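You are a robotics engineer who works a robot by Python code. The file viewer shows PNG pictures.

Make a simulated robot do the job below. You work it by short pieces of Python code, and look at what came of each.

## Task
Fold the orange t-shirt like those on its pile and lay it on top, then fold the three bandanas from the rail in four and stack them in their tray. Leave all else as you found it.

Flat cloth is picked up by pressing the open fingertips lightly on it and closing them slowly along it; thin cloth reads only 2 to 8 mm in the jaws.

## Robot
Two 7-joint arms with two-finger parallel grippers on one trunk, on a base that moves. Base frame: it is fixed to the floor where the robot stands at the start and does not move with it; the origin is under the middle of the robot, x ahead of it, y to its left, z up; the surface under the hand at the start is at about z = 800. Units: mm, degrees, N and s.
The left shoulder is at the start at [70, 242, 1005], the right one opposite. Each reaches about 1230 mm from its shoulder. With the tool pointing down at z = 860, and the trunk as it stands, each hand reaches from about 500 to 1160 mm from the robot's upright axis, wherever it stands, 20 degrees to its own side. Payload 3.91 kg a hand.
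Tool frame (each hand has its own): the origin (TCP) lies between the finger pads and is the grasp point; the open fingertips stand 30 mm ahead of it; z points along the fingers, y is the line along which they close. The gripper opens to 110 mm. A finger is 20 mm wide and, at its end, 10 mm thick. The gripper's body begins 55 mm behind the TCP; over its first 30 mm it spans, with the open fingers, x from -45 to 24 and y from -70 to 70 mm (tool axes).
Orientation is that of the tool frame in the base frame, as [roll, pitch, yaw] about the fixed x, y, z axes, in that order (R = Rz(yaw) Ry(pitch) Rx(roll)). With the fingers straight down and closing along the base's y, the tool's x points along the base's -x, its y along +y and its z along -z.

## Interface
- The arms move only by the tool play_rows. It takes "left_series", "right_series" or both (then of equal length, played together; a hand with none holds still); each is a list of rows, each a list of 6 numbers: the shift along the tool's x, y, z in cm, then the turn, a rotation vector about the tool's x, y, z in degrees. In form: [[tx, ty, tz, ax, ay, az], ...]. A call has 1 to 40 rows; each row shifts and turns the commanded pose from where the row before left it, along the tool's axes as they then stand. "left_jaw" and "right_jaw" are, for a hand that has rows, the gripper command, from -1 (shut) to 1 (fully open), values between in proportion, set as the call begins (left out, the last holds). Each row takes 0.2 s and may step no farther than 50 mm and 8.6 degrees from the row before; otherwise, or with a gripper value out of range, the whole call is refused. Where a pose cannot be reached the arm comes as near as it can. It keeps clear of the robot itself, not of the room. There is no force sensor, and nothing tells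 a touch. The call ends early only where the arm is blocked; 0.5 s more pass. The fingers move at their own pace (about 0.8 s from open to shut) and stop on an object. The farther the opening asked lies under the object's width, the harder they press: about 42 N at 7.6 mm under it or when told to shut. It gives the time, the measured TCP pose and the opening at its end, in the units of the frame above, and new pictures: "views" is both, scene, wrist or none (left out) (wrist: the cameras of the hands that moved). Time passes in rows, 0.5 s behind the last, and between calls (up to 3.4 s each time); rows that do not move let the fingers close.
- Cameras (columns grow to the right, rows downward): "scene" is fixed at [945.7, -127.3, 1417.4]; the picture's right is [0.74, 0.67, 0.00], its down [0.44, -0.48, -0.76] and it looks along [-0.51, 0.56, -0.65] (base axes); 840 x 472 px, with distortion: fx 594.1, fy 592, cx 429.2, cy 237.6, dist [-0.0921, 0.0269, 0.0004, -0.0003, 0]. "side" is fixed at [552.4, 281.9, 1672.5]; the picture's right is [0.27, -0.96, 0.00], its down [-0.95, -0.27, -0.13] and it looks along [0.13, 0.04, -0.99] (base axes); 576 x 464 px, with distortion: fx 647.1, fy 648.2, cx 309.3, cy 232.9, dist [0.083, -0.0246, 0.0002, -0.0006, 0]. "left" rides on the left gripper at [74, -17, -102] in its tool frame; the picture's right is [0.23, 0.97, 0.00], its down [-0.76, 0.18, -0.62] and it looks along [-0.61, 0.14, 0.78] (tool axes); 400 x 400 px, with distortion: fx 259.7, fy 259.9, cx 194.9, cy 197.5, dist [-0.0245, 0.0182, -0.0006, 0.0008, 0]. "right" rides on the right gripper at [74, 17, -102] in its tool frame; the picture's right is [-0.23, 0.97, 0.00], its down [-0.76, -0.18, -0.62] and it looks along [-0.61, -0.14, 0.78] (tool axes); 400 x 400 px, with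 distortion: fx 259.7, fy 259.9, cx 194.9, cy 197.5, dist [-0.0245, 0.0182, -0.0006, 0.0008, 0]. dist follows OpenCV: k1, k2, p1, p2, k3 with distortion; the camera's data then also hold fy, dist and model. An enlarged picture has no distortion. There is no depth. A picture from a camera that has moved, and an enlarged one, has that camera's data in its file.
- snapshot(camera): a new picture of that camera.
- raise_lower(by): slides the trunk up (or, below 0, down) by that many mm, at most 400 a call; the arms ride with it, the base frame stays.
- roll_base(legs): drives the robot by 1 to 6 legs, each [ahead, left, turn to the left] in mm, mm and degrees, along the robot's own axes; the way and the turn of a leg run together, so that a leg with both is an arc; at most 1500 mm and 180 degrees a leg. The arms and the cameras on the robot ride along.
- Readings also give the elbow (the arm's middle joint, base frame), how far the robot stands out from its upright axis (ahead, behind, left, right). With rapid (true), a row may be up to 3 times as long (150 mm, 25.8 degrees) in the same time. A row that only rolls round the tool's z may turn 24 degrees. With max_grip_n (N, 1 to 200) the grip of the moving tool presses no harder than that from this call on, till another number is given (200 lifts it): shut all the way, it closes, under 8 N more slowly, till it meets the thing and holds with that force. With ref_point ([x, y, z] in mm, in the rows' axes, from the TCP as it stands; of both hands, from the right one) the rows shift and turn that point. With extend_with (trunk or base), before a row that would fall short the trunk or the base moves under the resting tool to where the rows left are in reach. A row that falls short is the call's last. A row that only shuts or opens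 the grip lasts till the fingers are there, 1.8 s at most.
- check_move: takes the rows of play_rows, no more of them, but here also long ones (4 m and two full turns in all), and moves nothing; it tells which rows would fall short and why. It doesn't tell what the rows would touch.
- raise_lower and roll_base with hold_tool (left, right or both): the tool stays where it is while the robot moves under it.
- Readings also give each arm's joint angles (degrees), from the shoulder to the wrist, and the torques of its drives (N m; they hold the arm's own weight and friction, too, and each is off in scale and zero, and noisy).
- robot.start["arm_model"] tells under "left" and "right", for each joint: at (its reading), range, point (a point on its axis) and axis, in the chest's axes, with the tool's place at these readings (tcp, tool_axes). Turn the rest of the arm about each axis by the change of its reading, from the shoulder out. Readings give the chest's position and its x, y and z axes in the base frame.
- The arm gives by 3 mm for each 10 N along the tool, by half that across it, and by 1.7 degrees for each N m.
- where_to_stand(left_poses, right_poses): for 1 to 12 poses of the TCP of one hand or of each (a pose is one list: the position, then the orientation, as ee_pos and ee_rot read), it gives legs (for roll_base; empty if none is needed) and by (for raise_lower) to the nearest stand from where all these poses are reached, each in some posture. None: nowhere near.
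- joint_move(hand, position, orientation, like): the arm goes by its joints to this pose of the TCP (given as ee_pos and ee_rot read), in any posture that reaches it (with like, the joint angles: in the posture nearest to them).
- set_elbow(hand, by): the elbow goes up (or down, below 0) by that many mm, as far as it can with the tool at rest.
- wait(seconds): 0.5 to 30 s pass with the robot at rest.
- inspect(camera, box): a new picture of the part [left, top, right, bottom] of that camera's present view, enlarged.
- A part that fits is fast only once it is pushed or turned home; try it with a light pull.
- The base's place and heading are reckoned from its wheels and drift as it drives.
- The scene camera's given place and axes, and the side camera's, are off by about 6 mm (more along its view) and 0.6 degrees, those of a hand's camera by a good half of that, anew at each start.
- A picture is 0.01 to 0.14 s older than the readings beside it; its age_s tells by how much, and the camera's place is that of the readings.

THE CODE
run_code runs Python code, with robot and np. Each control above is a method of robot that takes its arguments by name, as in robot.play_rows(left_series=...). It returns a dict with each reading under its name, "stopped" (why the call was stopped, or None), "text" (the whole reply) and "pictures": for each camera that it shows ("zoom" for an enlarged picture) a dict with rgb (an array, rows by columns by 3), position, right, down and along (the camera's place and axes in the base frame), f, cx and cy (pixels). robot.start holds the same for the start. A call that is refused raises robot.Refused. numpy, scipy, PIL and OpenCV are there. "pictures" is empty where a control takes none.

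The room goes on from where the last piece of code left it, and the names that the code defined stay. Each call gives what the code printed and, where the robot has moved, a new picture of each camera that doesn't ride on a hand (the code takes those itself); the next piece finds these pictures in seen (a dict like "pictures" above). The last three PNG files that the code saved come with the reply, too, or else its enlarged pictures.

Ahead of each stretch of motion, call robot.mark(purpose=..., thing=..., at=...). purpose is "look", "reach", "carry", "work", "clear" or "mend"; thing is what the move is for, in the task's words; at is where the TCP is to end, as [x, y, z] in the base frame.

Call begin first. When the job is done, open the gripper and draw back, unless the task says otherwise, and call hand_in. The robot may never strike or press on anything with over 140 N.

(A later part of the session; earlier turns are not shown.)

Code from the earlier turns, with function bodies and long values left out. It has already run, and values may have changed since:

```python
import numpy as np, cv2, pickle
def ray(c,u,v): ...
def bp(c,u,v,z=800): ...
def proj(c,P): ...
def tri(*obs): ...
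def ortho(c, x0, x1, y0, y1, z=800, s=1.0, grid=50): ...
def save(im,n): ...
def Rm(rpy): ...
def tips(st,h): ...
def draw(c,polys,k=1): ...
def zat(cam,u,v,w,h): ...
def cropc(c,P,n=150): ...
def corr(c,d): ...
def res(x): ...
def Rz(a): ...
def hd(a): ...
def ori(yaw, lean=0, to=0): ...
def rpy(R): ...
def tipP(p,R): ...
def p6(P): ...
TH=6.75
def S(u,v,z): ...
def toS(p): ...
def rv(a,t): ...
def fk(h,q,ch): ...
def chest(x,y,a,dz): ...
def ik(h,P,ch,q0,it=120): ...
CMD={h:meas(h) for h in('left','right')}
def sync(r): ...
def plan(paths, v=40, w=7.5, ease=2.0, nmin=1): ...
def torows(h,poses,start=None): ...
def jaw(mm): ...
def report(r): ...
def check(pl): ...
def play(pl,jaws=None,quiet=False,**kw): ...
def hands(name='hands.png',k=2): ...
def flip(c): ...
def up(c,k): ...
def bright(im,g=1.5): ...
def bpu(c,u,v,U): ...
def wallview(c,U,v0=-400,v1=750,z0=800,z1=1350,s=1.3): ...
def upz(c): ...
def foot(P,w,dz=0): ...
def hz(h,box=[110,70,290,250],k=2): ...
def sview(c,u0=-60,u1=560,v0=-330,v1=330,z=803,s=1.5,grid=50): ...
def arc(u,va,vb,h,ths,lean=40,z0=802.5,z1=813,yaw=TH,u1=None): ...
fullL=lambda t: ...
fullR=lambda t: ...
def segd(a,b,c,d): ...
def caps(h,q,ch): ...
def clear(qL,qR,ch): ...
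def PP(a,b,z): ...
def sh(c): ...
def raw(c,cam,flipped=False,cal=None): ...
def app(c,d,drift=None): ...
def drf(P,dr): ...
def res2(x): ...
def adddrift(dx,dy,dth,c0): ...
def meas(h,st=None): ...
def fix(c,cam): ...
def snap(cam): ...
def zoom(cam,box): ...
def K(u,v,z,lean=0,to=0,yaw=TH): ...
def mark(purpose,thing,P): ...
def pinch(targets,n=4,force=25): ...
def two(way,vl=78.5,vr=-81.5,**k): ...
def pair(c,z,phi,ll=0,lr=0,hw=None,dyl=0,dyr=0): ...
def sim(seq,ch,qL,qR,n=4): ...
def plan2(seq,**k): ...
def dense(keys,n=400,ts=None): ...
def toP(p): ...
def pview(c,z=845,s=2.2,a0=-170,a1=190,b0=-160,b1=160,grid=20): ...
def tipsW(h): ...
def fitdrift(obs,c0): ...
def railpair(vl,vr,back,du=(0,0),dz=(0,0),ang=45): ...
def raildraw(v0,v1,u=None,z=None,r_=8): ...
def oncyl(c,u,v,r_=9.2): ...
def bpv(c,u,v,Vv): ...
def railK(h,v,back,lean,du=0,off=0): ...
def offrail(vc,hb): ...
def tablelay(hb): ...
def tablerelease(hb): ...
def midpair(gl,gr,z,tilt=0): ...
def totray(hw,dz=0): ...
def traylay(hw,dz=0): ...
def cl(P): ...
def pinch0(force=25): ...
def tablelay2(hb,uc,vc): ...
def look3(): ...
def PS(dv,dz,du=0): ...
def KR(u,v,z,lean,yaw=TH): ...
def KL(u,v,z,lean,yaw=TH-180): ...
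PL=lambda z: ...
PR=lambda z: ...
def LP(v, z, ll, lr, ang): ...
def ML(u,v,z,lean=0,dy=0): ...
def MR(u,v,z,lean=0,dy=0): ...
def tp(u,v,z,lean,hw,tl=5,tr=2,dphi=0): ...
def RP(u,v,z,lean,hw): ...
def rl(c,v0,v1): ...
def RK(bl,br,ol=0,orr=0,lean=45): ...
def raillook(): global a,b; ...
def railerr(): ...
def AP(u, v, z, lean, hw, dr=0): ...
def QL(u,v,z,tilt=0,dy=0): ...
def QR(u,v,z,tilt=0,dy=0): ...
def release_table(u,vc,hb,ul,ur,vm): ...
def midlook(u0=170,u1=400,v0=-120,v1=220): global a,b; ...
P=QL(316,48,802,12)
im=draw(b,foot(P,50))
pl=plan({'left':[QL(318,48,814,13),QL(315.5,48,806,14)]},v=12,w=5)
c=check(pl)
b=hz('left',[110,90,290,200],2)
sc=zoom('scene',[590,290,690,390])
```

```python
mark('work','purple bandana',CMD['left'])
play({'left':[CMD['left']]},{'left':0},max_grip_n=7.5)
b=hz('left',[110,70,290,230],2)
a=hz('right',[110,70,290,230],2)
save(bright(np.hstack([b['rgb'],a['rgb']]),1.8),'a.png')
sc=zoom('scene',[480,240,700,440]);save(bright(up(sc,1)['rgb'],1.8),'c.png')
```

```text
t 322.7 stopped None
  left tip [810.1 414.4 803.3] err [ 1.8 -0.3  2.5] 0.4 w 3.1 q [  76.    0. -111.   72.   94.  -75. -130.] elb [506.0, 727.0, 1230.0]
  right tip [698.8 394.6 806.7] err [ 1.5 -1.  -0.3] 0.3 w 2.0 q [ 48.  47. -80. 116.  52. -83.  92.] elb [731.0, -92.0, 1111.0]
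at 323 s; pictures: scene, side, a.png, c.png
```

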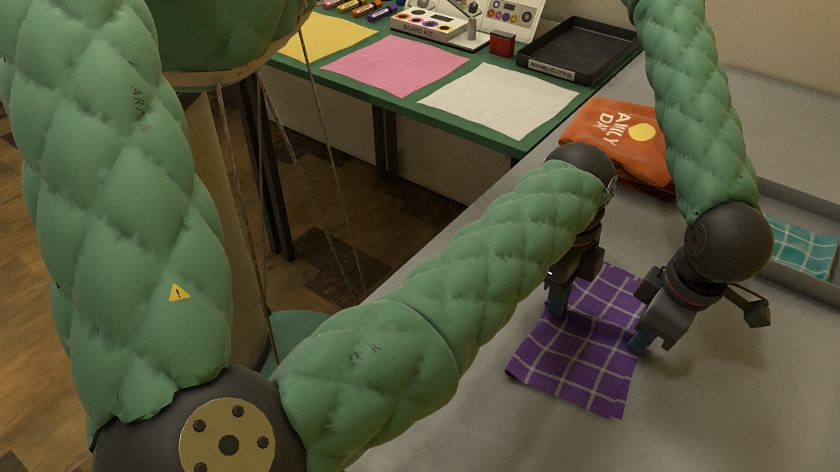

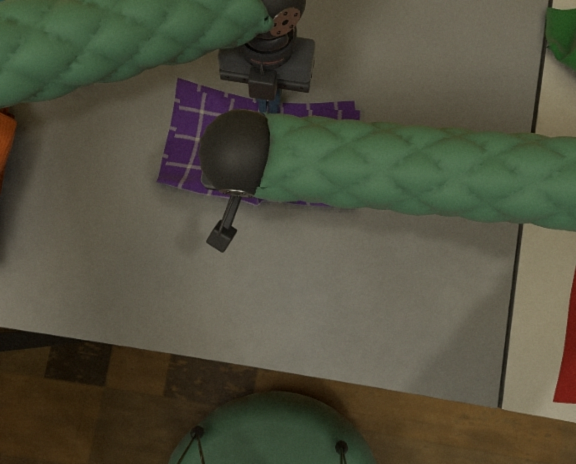

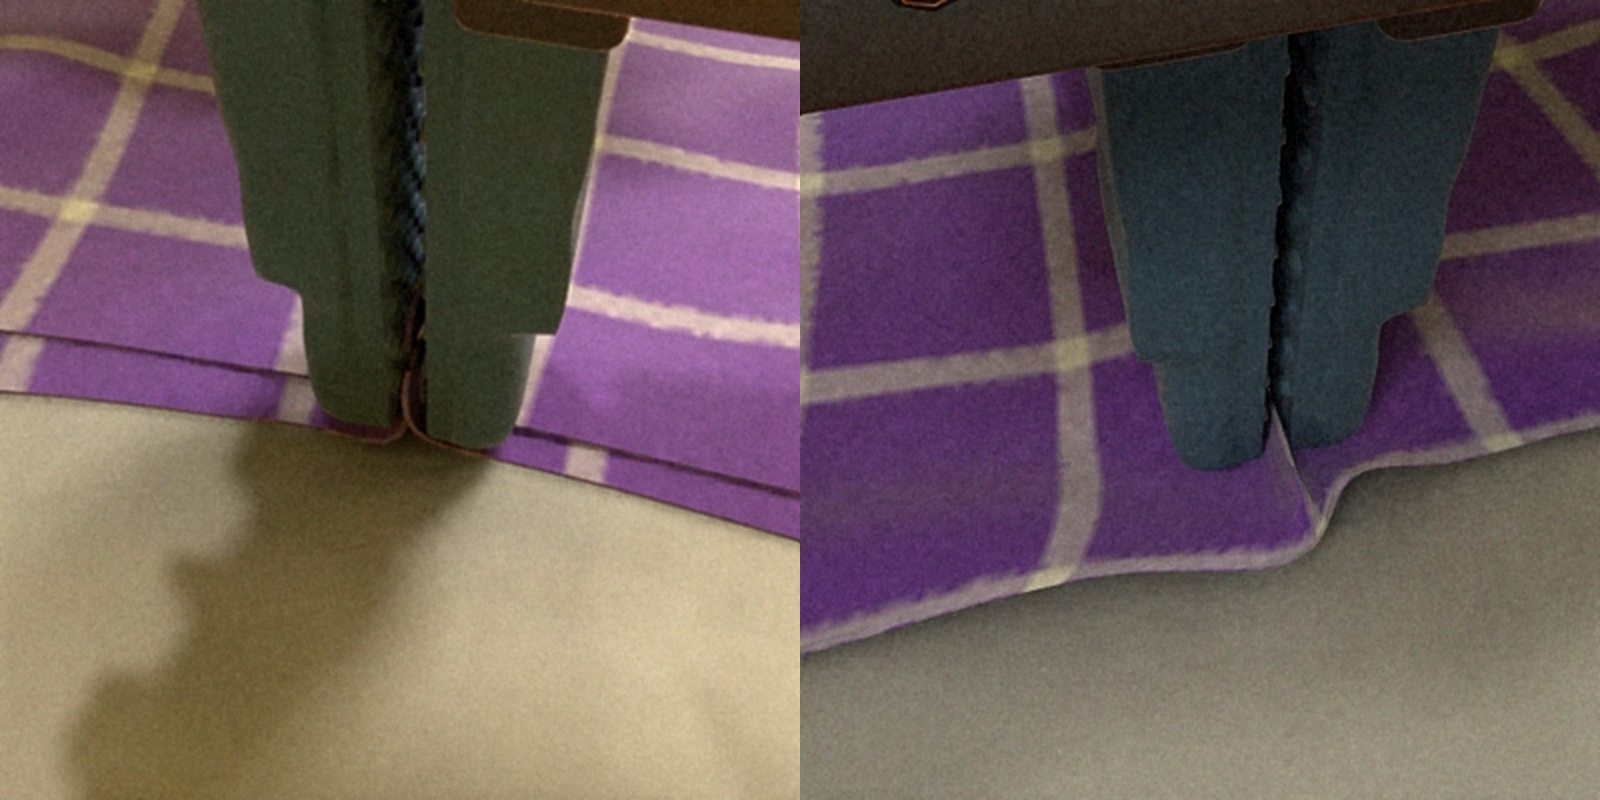

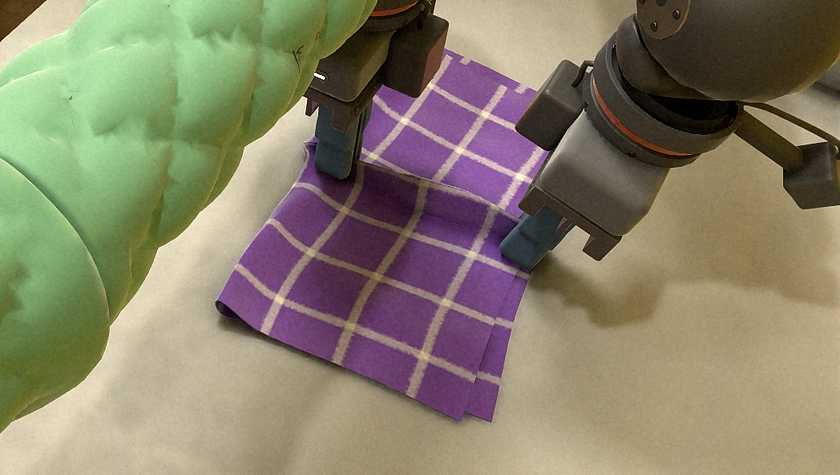

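```python
def tq(u,v,z,lean,dphi,dl=0,dzl=0,tl=12,hw=56.3,tr=2):
    L,R=tp(u,v,z,lean,hw,tl,tr,dphi)
    return (L[0]+np.r_[hd(TH+dphi)[:2],0]*dl+np.array([0,0,dzl]),L[1]),R
for P in tq(259.3,45,807,0,-93,0,-5,14):
    print(toS(P[0]+30*P[1][:,2]).round(1))
for h in CMD: print(h,toS(CMD[h][0]+30*CMD[h][1][:,2]).round(1))
seq=[tq(259.3,45,830,0,-90,5,-7,13.5),tq(260,46,885,0,-88,2,-8,13),tq(266,56,945,2,-76,0,-8,12),tq(290,130,990,8,-42,0,-8,12),tq(310,240,1003,10,-14,0,-8,12)]
for P in seq[0]: print(toS(P[0]+30*P[1][:,2]).round(1))
pl=plan2(seq,v=26,w=7)
c=check(pl)
```

```text
[315.5  42.1 802. ]
[203.1  47.9 807. ]
left [315.5  48.  800.8]
right [203.  42. 807.]
[315.6  40.  823. ]
[203.  45. 830.]
18 rows: every row is in reach
at 323 s; pictures: scene, side
```

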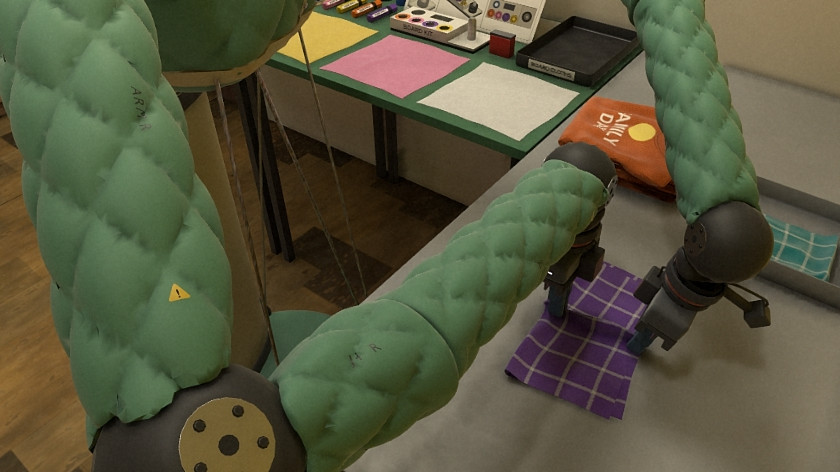

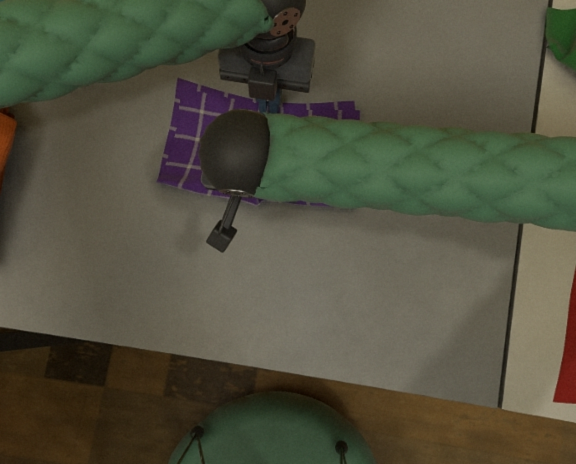

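```python
seq=[tq(259.3,44,830,0,-90,-4,-7,13.5),tq(260,45,885,0,-88,-1,-8,13),tq(266,56,945,2,-76,0,-8,12),tq(290,130,990,8,-42,0,-8,12),tq(310,240,1003,10,-14,0,-8,12)]
pl=plan2(seq,v=26,w=7)
c=check(pl)
if 'every row' in c['text']:
    mark('carry','purple bandana',seq[-1][0])
    play(pl,{'left':0,'right':0},max_grip_n=25)
hands()
sc=zoom('scene',[560,60,840,330]);save(bright(up(sc,2)['rgb'],1.6),'c.png')
```

```text
18 rows: every row is in reach
t 327.4 stopped None
  left tip [788.2 660.2 994.3] err [ 0.9 -0.3 -0.7] 0.3 w 2.7 q [  88.   32. -103.   96.   93.  -61.  -66.] elb [320.0, 954.0, 1343.0]
  right tip [ 775.1  547.8 1002.4] err [ 1.9 -1.2 -0.6] 0.2 w 2.0 q [ 71.  35. -83. 110.  64. -92.  20.] elb [808.0, 53.9, 1229.0]
at 328 s; pictures: scene, side, hands.png, c.png
```

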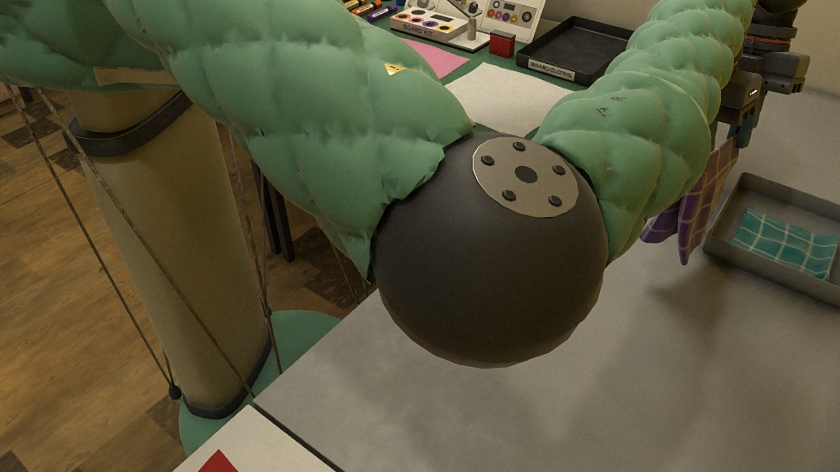

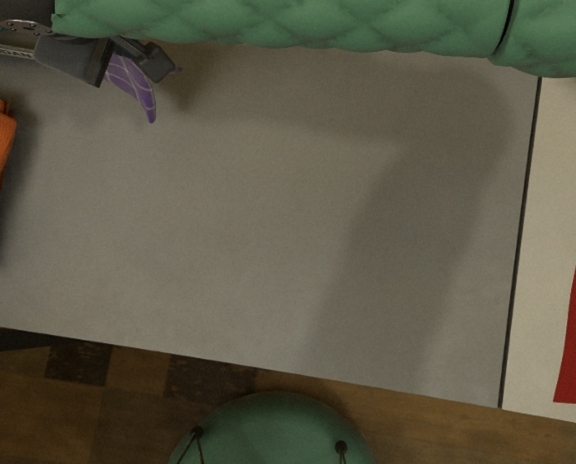

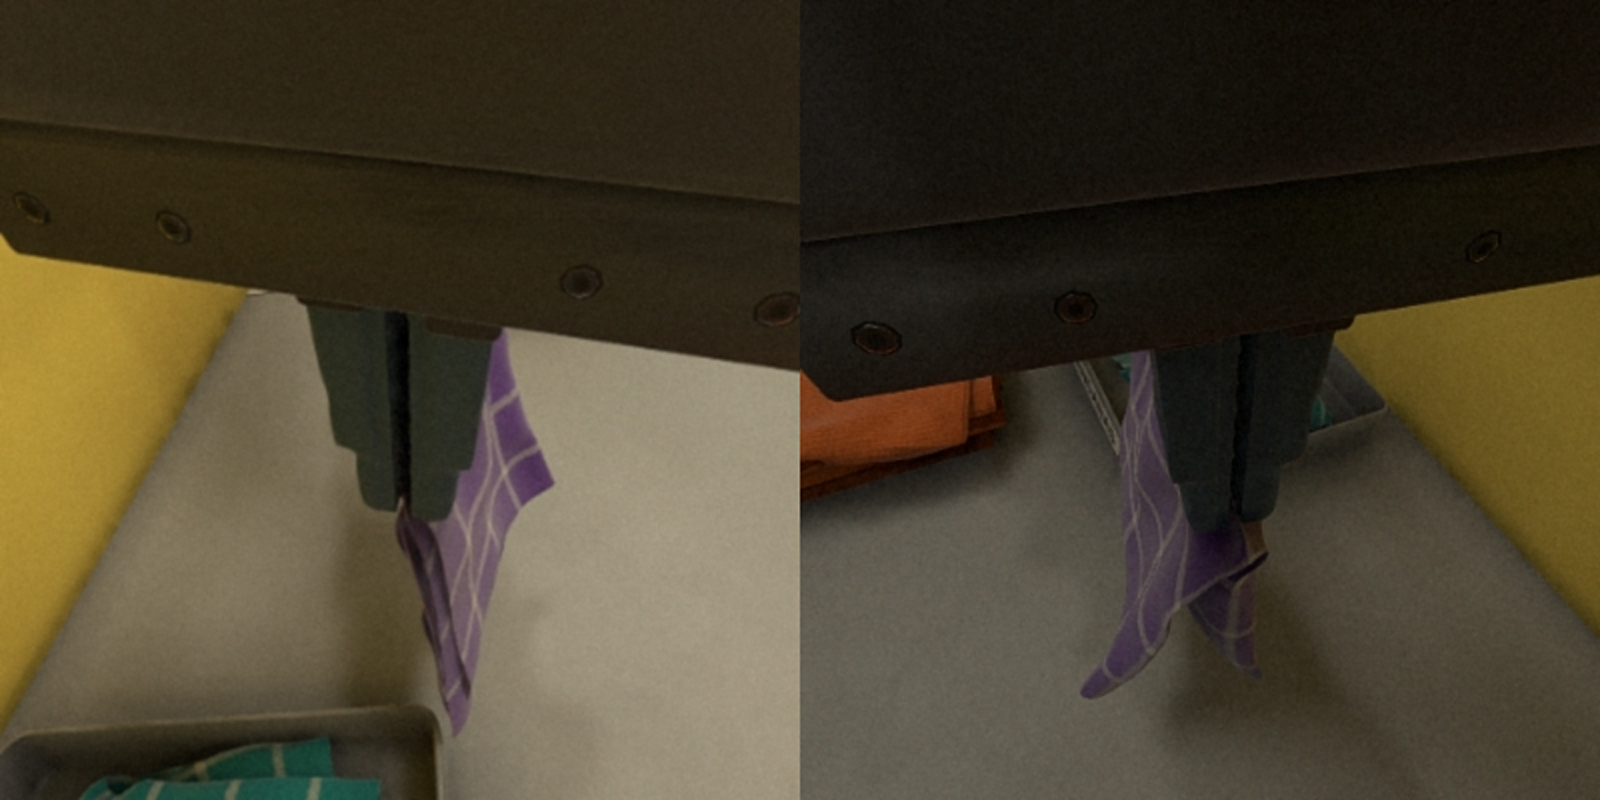

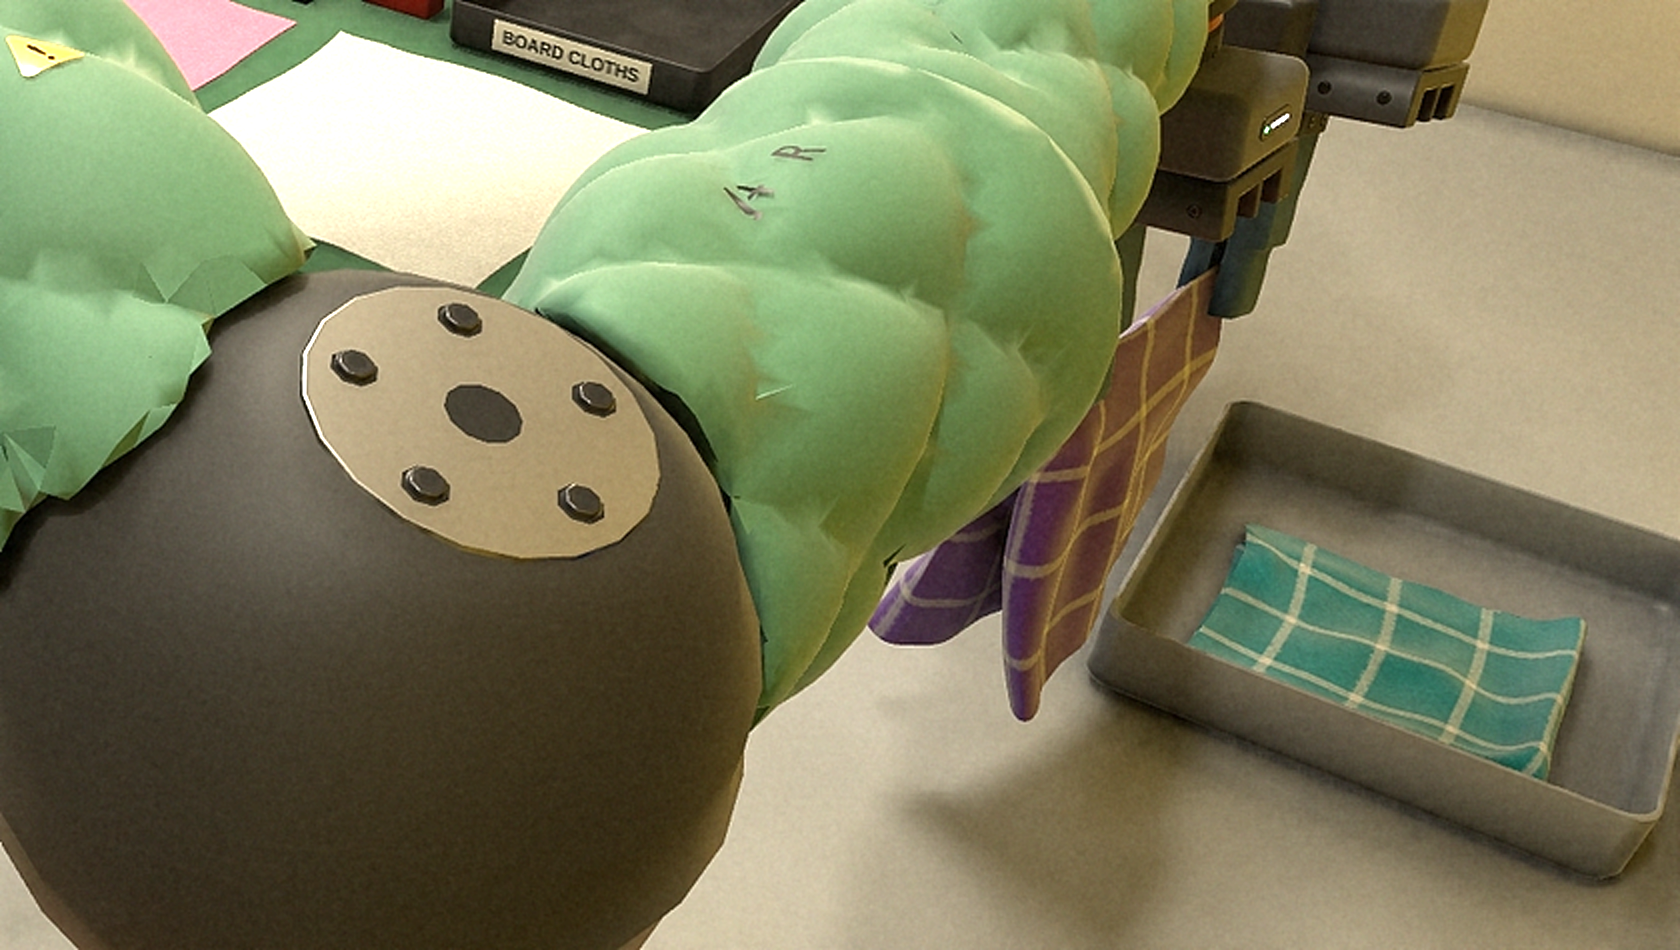

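```python
scu=up(sc,2)
rr=up(flip(snap('right')),2);ll=up(flip(snap('left')),2)
p,e=tri((scu,1025,718),(rr,1257-800,675));print('far crease corner',toS(p).round(1),e)
p,e=tri((scu,872,630),(rr,1083-800,694));print('near crease corner',toS(p).round(1),e)
p,e=tri((ll,553,484),(rr,1083-800,694));print('near crease corner',toS(p).round(1),e)
for h in CMD: print(h,toS(CMD[h][0]+30*CMD[h][1][:,2]).round(1))
b=hz('left',[100,10,260,170],2);a=hz('right',[130,30,290,190],2)
save(bright(np.hstack([b['rgb'],a['rgb']]),1.9),'a.png')
save(bright(sview(scu,300,580,260,540,812,3,20),1.6),'b.png')
```

```text
far crease corner [327.6 156.7 874.6] [0.3, 0.3]
near crease corner [255.8 185.1 864.3] [0.6, 0.6]
near crease corner [253.4 183.9 870.1] [1.5, 1.5]
left [323.6 294.6 995. ]
right [ 296.4  185.4 1003. ]
at 328 s; pictures: a.png, b.png
```

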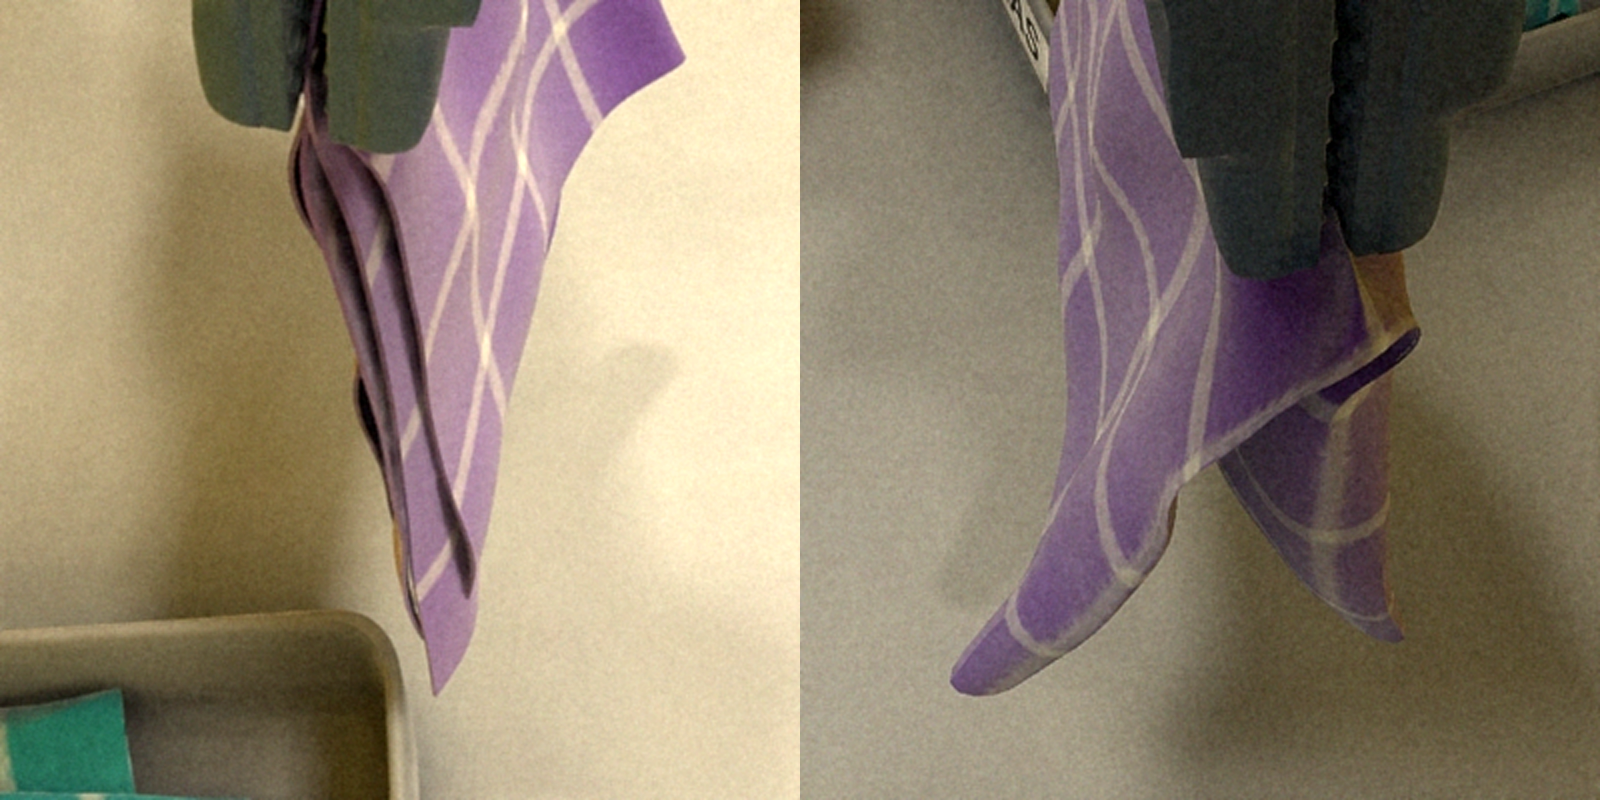

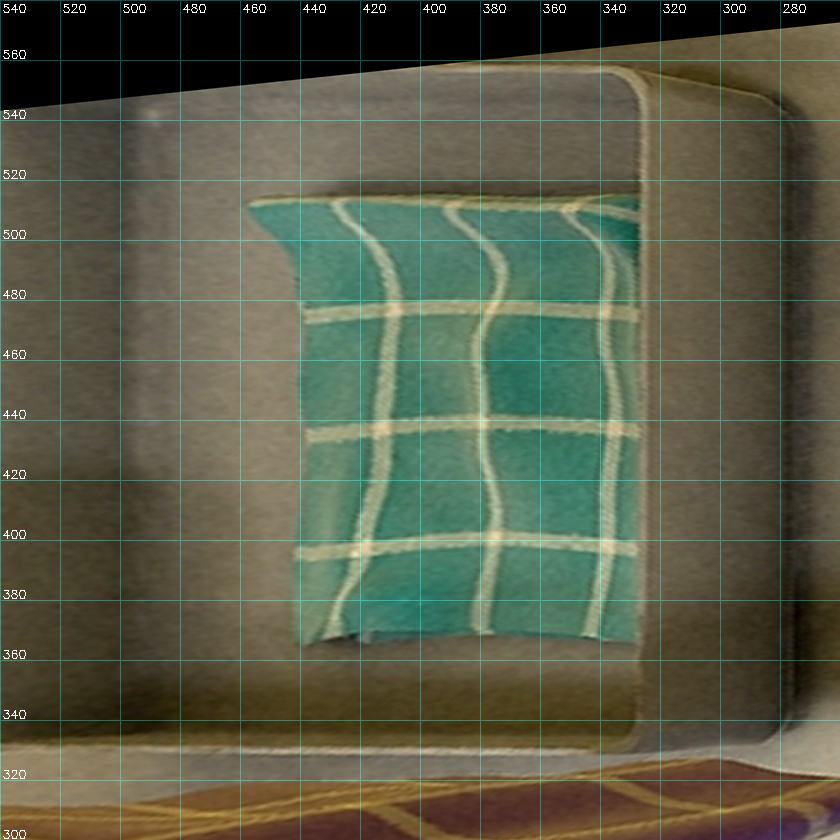

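```python
seq=[tq(310,330,1008,7,-9,0,-8),tq(303,392,992,0,-9,0,-8),tq(303,400,950,-4,-9,0,-8)]
pl=plan2(seq,v=26,w=7)
c=check(pl)
if 'every row' in c['text']:
    mark('carry','purple bandana',seq[-1][0])
    play(pl)
b=hz('left',[60,0,320,260],2);a=hz('right',[80,0,340,260],2)
save(bright(np.hstack([b['rgb'],a['rgb']]),1.9),'a.png')
sc=zoom('scene',[640,100,840,320]);save(bright(up(sc,1)['rgb'],1.6),'c.png')
```

```text
10 rows: every row is in reach
t 330.7 stopped None
  left tip [757.8 818.1 941.2] err [ 1.1 -1.  -0.8] 0.2 w 2.7 q [  85.   35. -106.   82.  101.  -72.  -78.] elb [294.0, 968.0, 1327.0]
  right tip [754.  705.3 949.3] err [ 1.5 -1.2 -0.7] 0.5 w 2.0 q [ 68.  19. -81.  87.  72. -88.   8.] elb [779.0, 199.0, 1187.0]
at 331 s; pictures: scene, side, a.png, c.png
```

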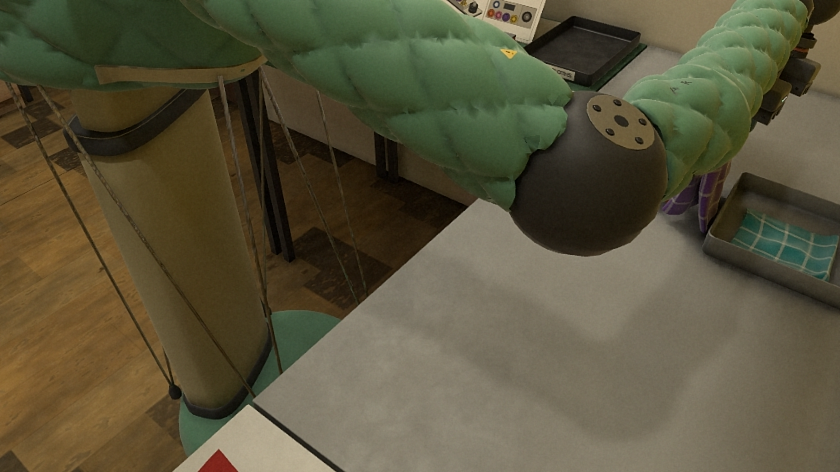

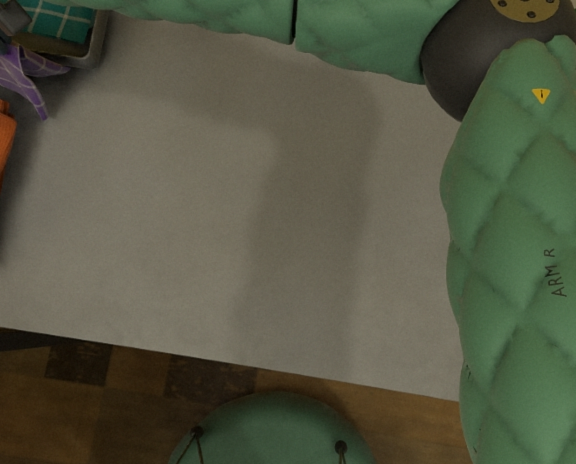

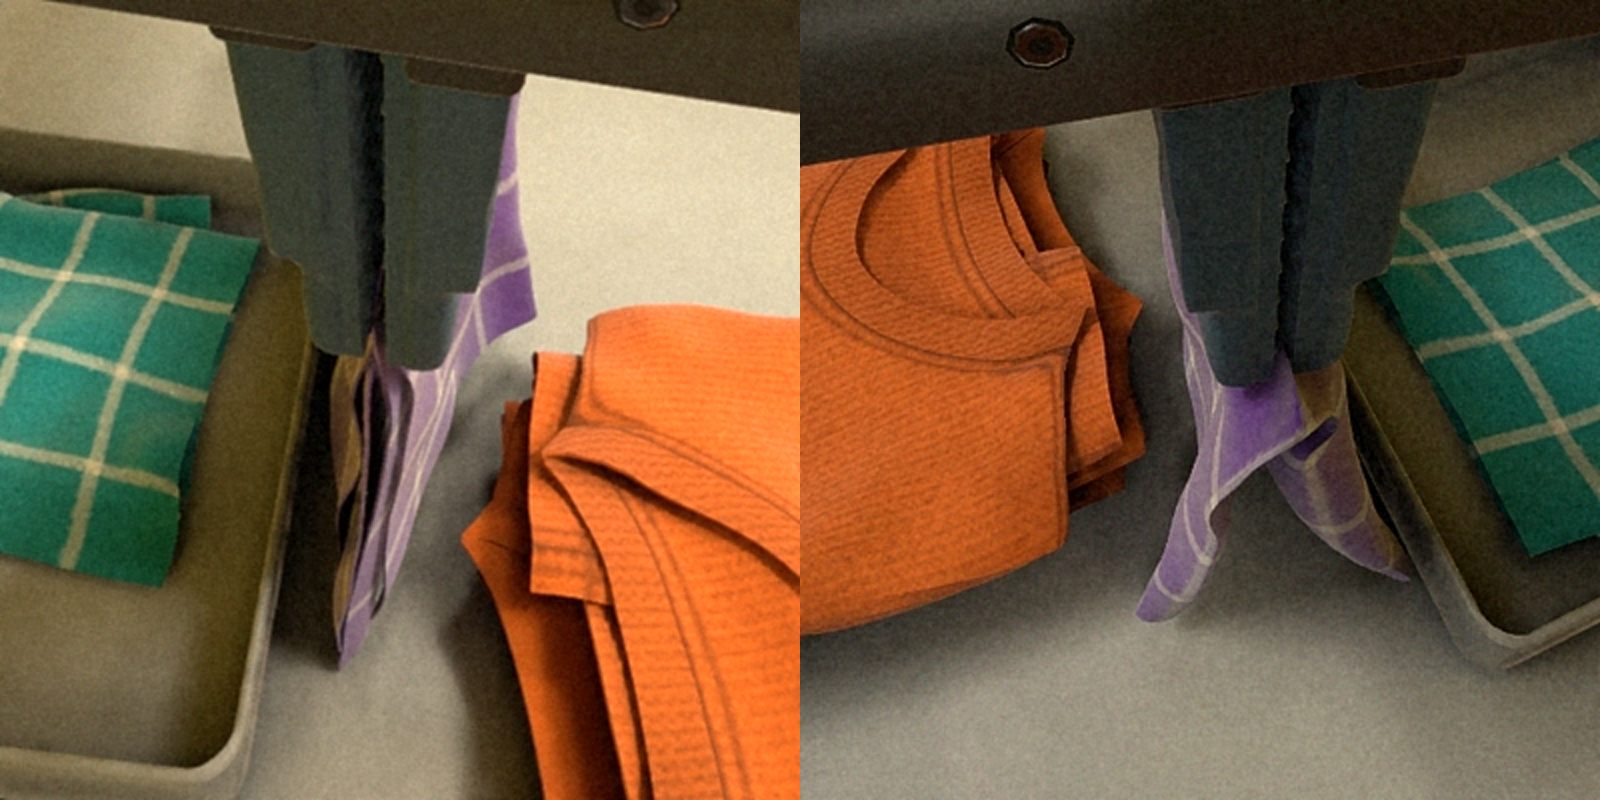

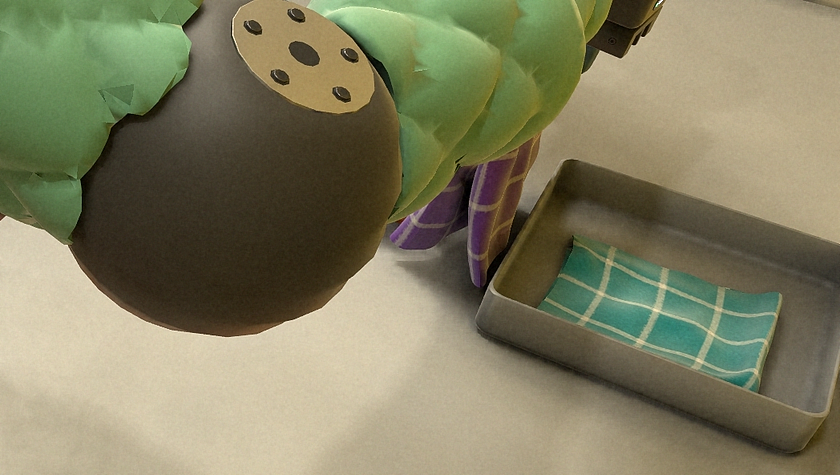

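```python
seq=[tq(338,400,930,-8,-6,-2,-8),tq(385,399,910,-12,-2,-4,-7),tq(428,396,880,-10,0,-6,-6)]
pl=plan2(seq,v=20,w=7)
c=check(pl)
if 'every row' in c['text']:
    mark('carry','purple bandana',seq[-1][0])
    play(pl)
def traylook(z=822):
    global a,b,sc
    b=hz('left',[0,0,400,330],2);a=hz('right',[0,0,400,330],2)
    save(bright(np.hstack([b['rgb'],a['rgb']]),1.9),'a.png')
    sc=zoom('scene',[660,130,840,320]);save(bright(up(sc,1)['rgb'],1.6),'c.png')
    save(bright(np.hstack([sview(b,310,560,270,520,z,3,20),sview(a,310,560,270,520,z,3,20)]),1.8),'b.png')
traylook()
```

```text
10 rows: every row is in reach
t 333.8 stopped None
  left tip [867.6 828.2 873.8] err [ 1.  -0.6 -0.2] 0.2 w 2.7 q [  80.   19. -104.   52.  106.  -77.  -82.] elb [409.0, 874.0, 1268.0]
  right tip [886.9 716.2 879.4] err [ 1.1 -1.4 -0.6] 0.2 w 2.0 q [ 68.  14. -80.  61.  78. -85. -22.] elb [762.0, 244.0, 1178.0]
at 334 s; pictures: scene, side, a.png, c.png, b.png
```

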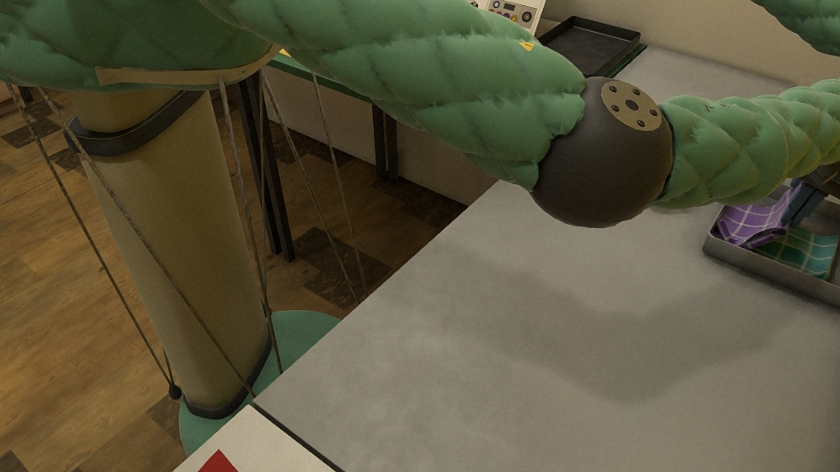

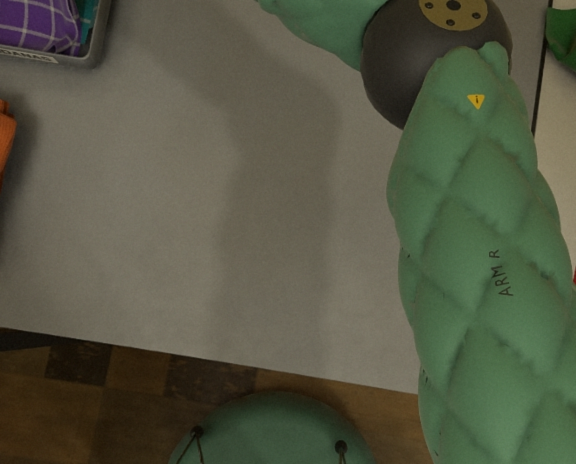

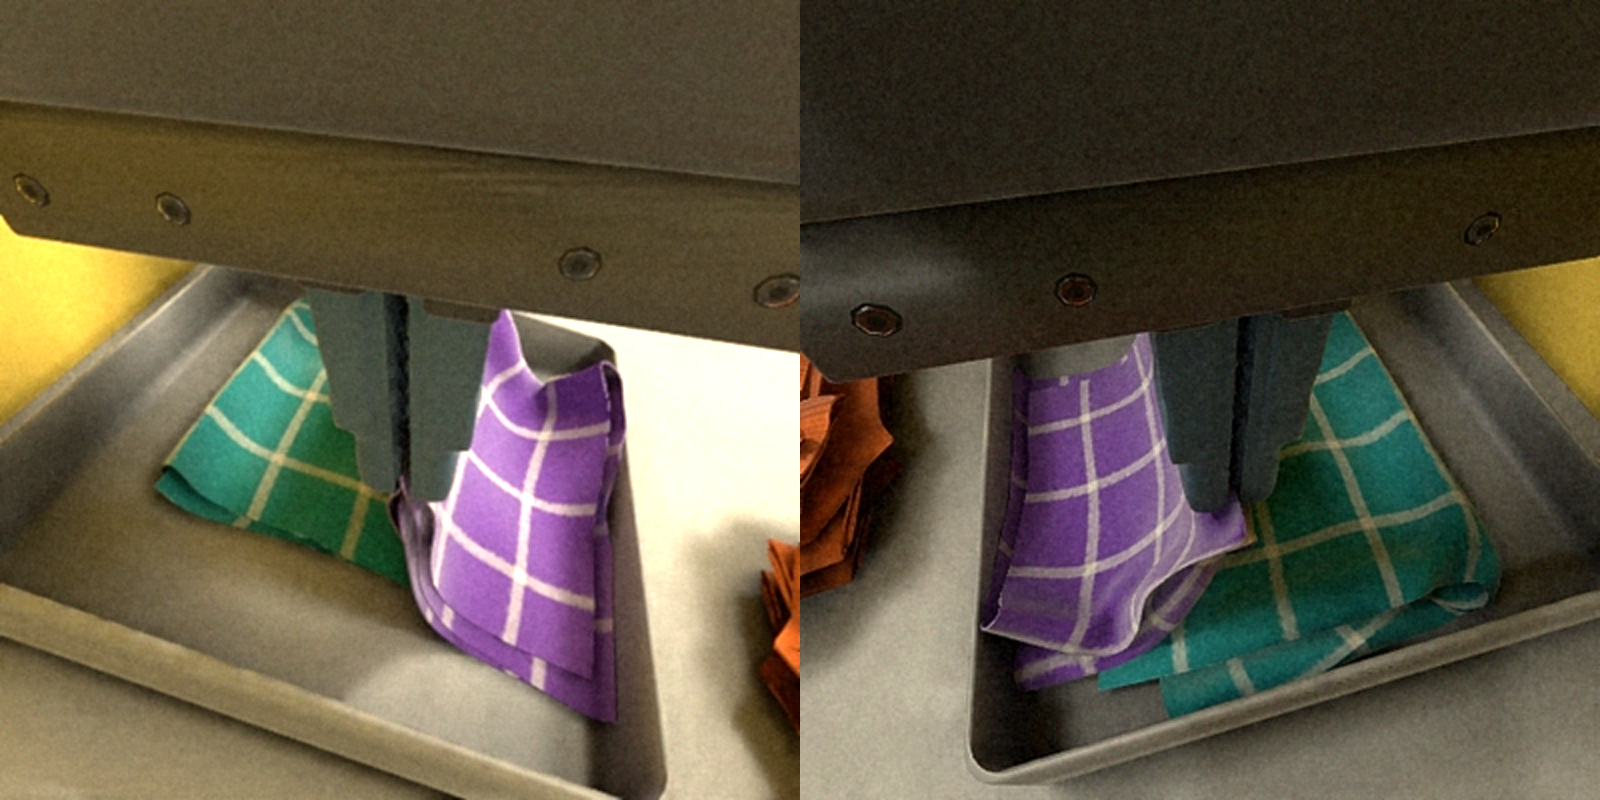

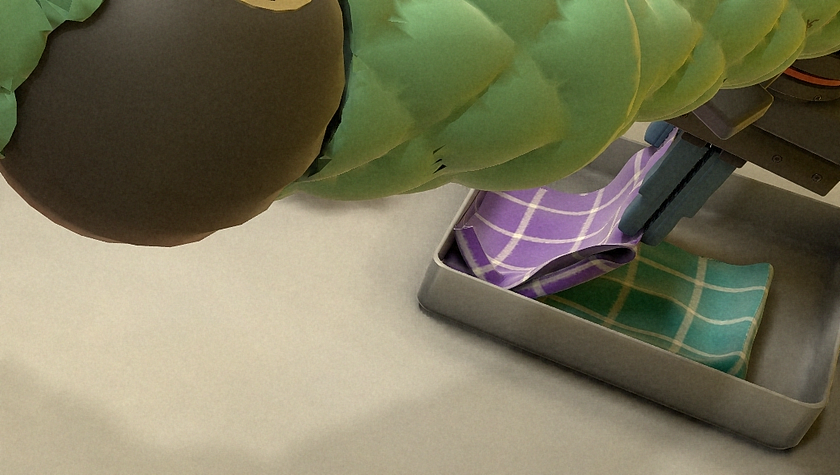

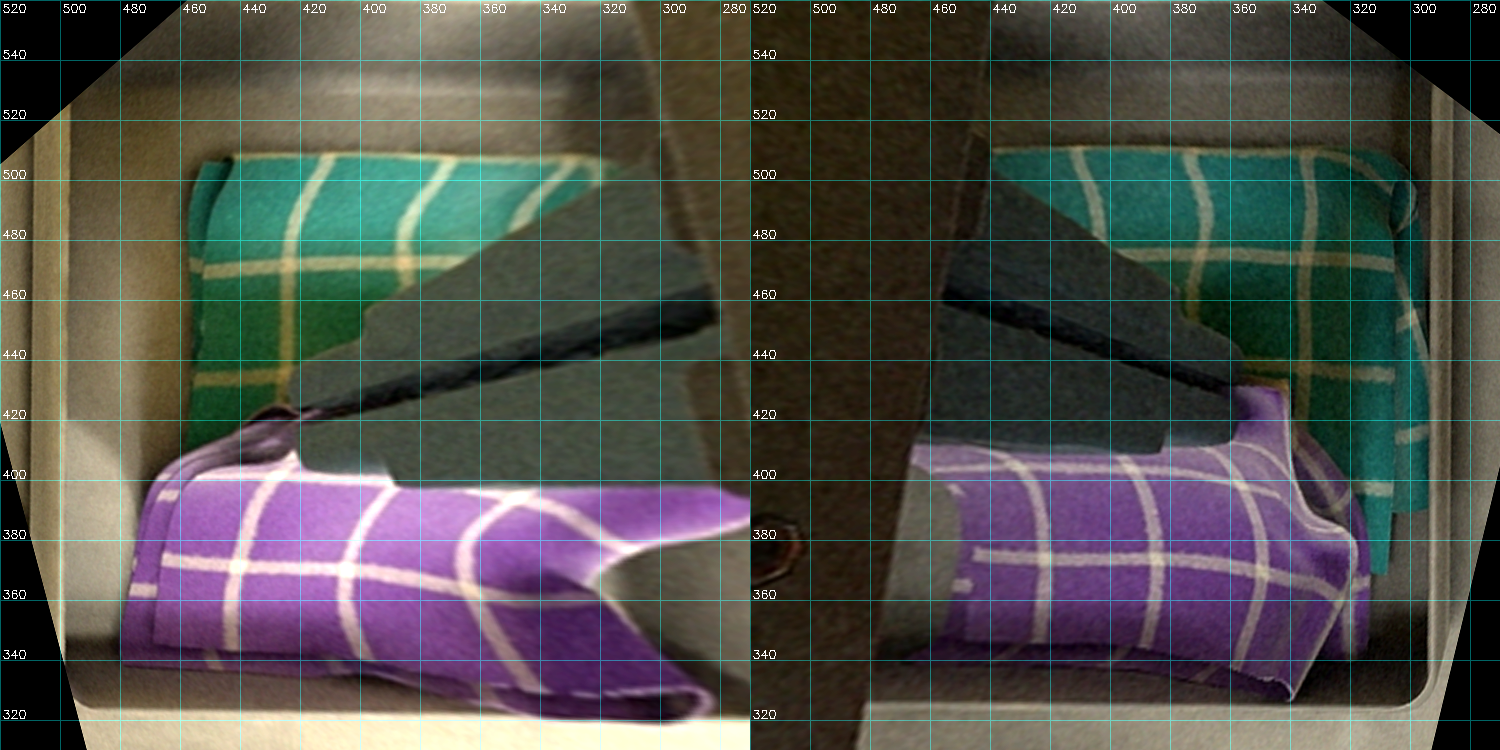

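```python
seq=[tq(452,383,884,-8,0,-7,-5),tq(469,384,860,-6,0,-8,-3),tq(485,386,838,-4,0,-8,-1),tq(494,386,827,-3,0,-8,0)]
pl=plan2(seq,v=14,w=7)
c=check(pl)
if 'every row' in c['text']:
    mark('carry','purple bandana',seq[-1][0])
    play(pl)
traylook(818)
```

```text
9 rows: every row is in reach
t 336.3 stopped None
  left tip [932.  824.7 826.6] err [ 0.9 -1.5 -0.4] 0.2 w 2.7 q [  75.   10. -103.   36.  106.  -72.  -90.] elb [456.0, 807.0, 1229.0]
  right tip [955.2 713.9 826.3] err [ 2.8 -1.5 -0.7] 0.1 w 2.0 q [ 68.  11. -82.  50.  74. -77. -29.] elb [749.0, 270.0, 1173.0]
at 336 s; pictures: scene, side, a.png, c.png, b.png
```

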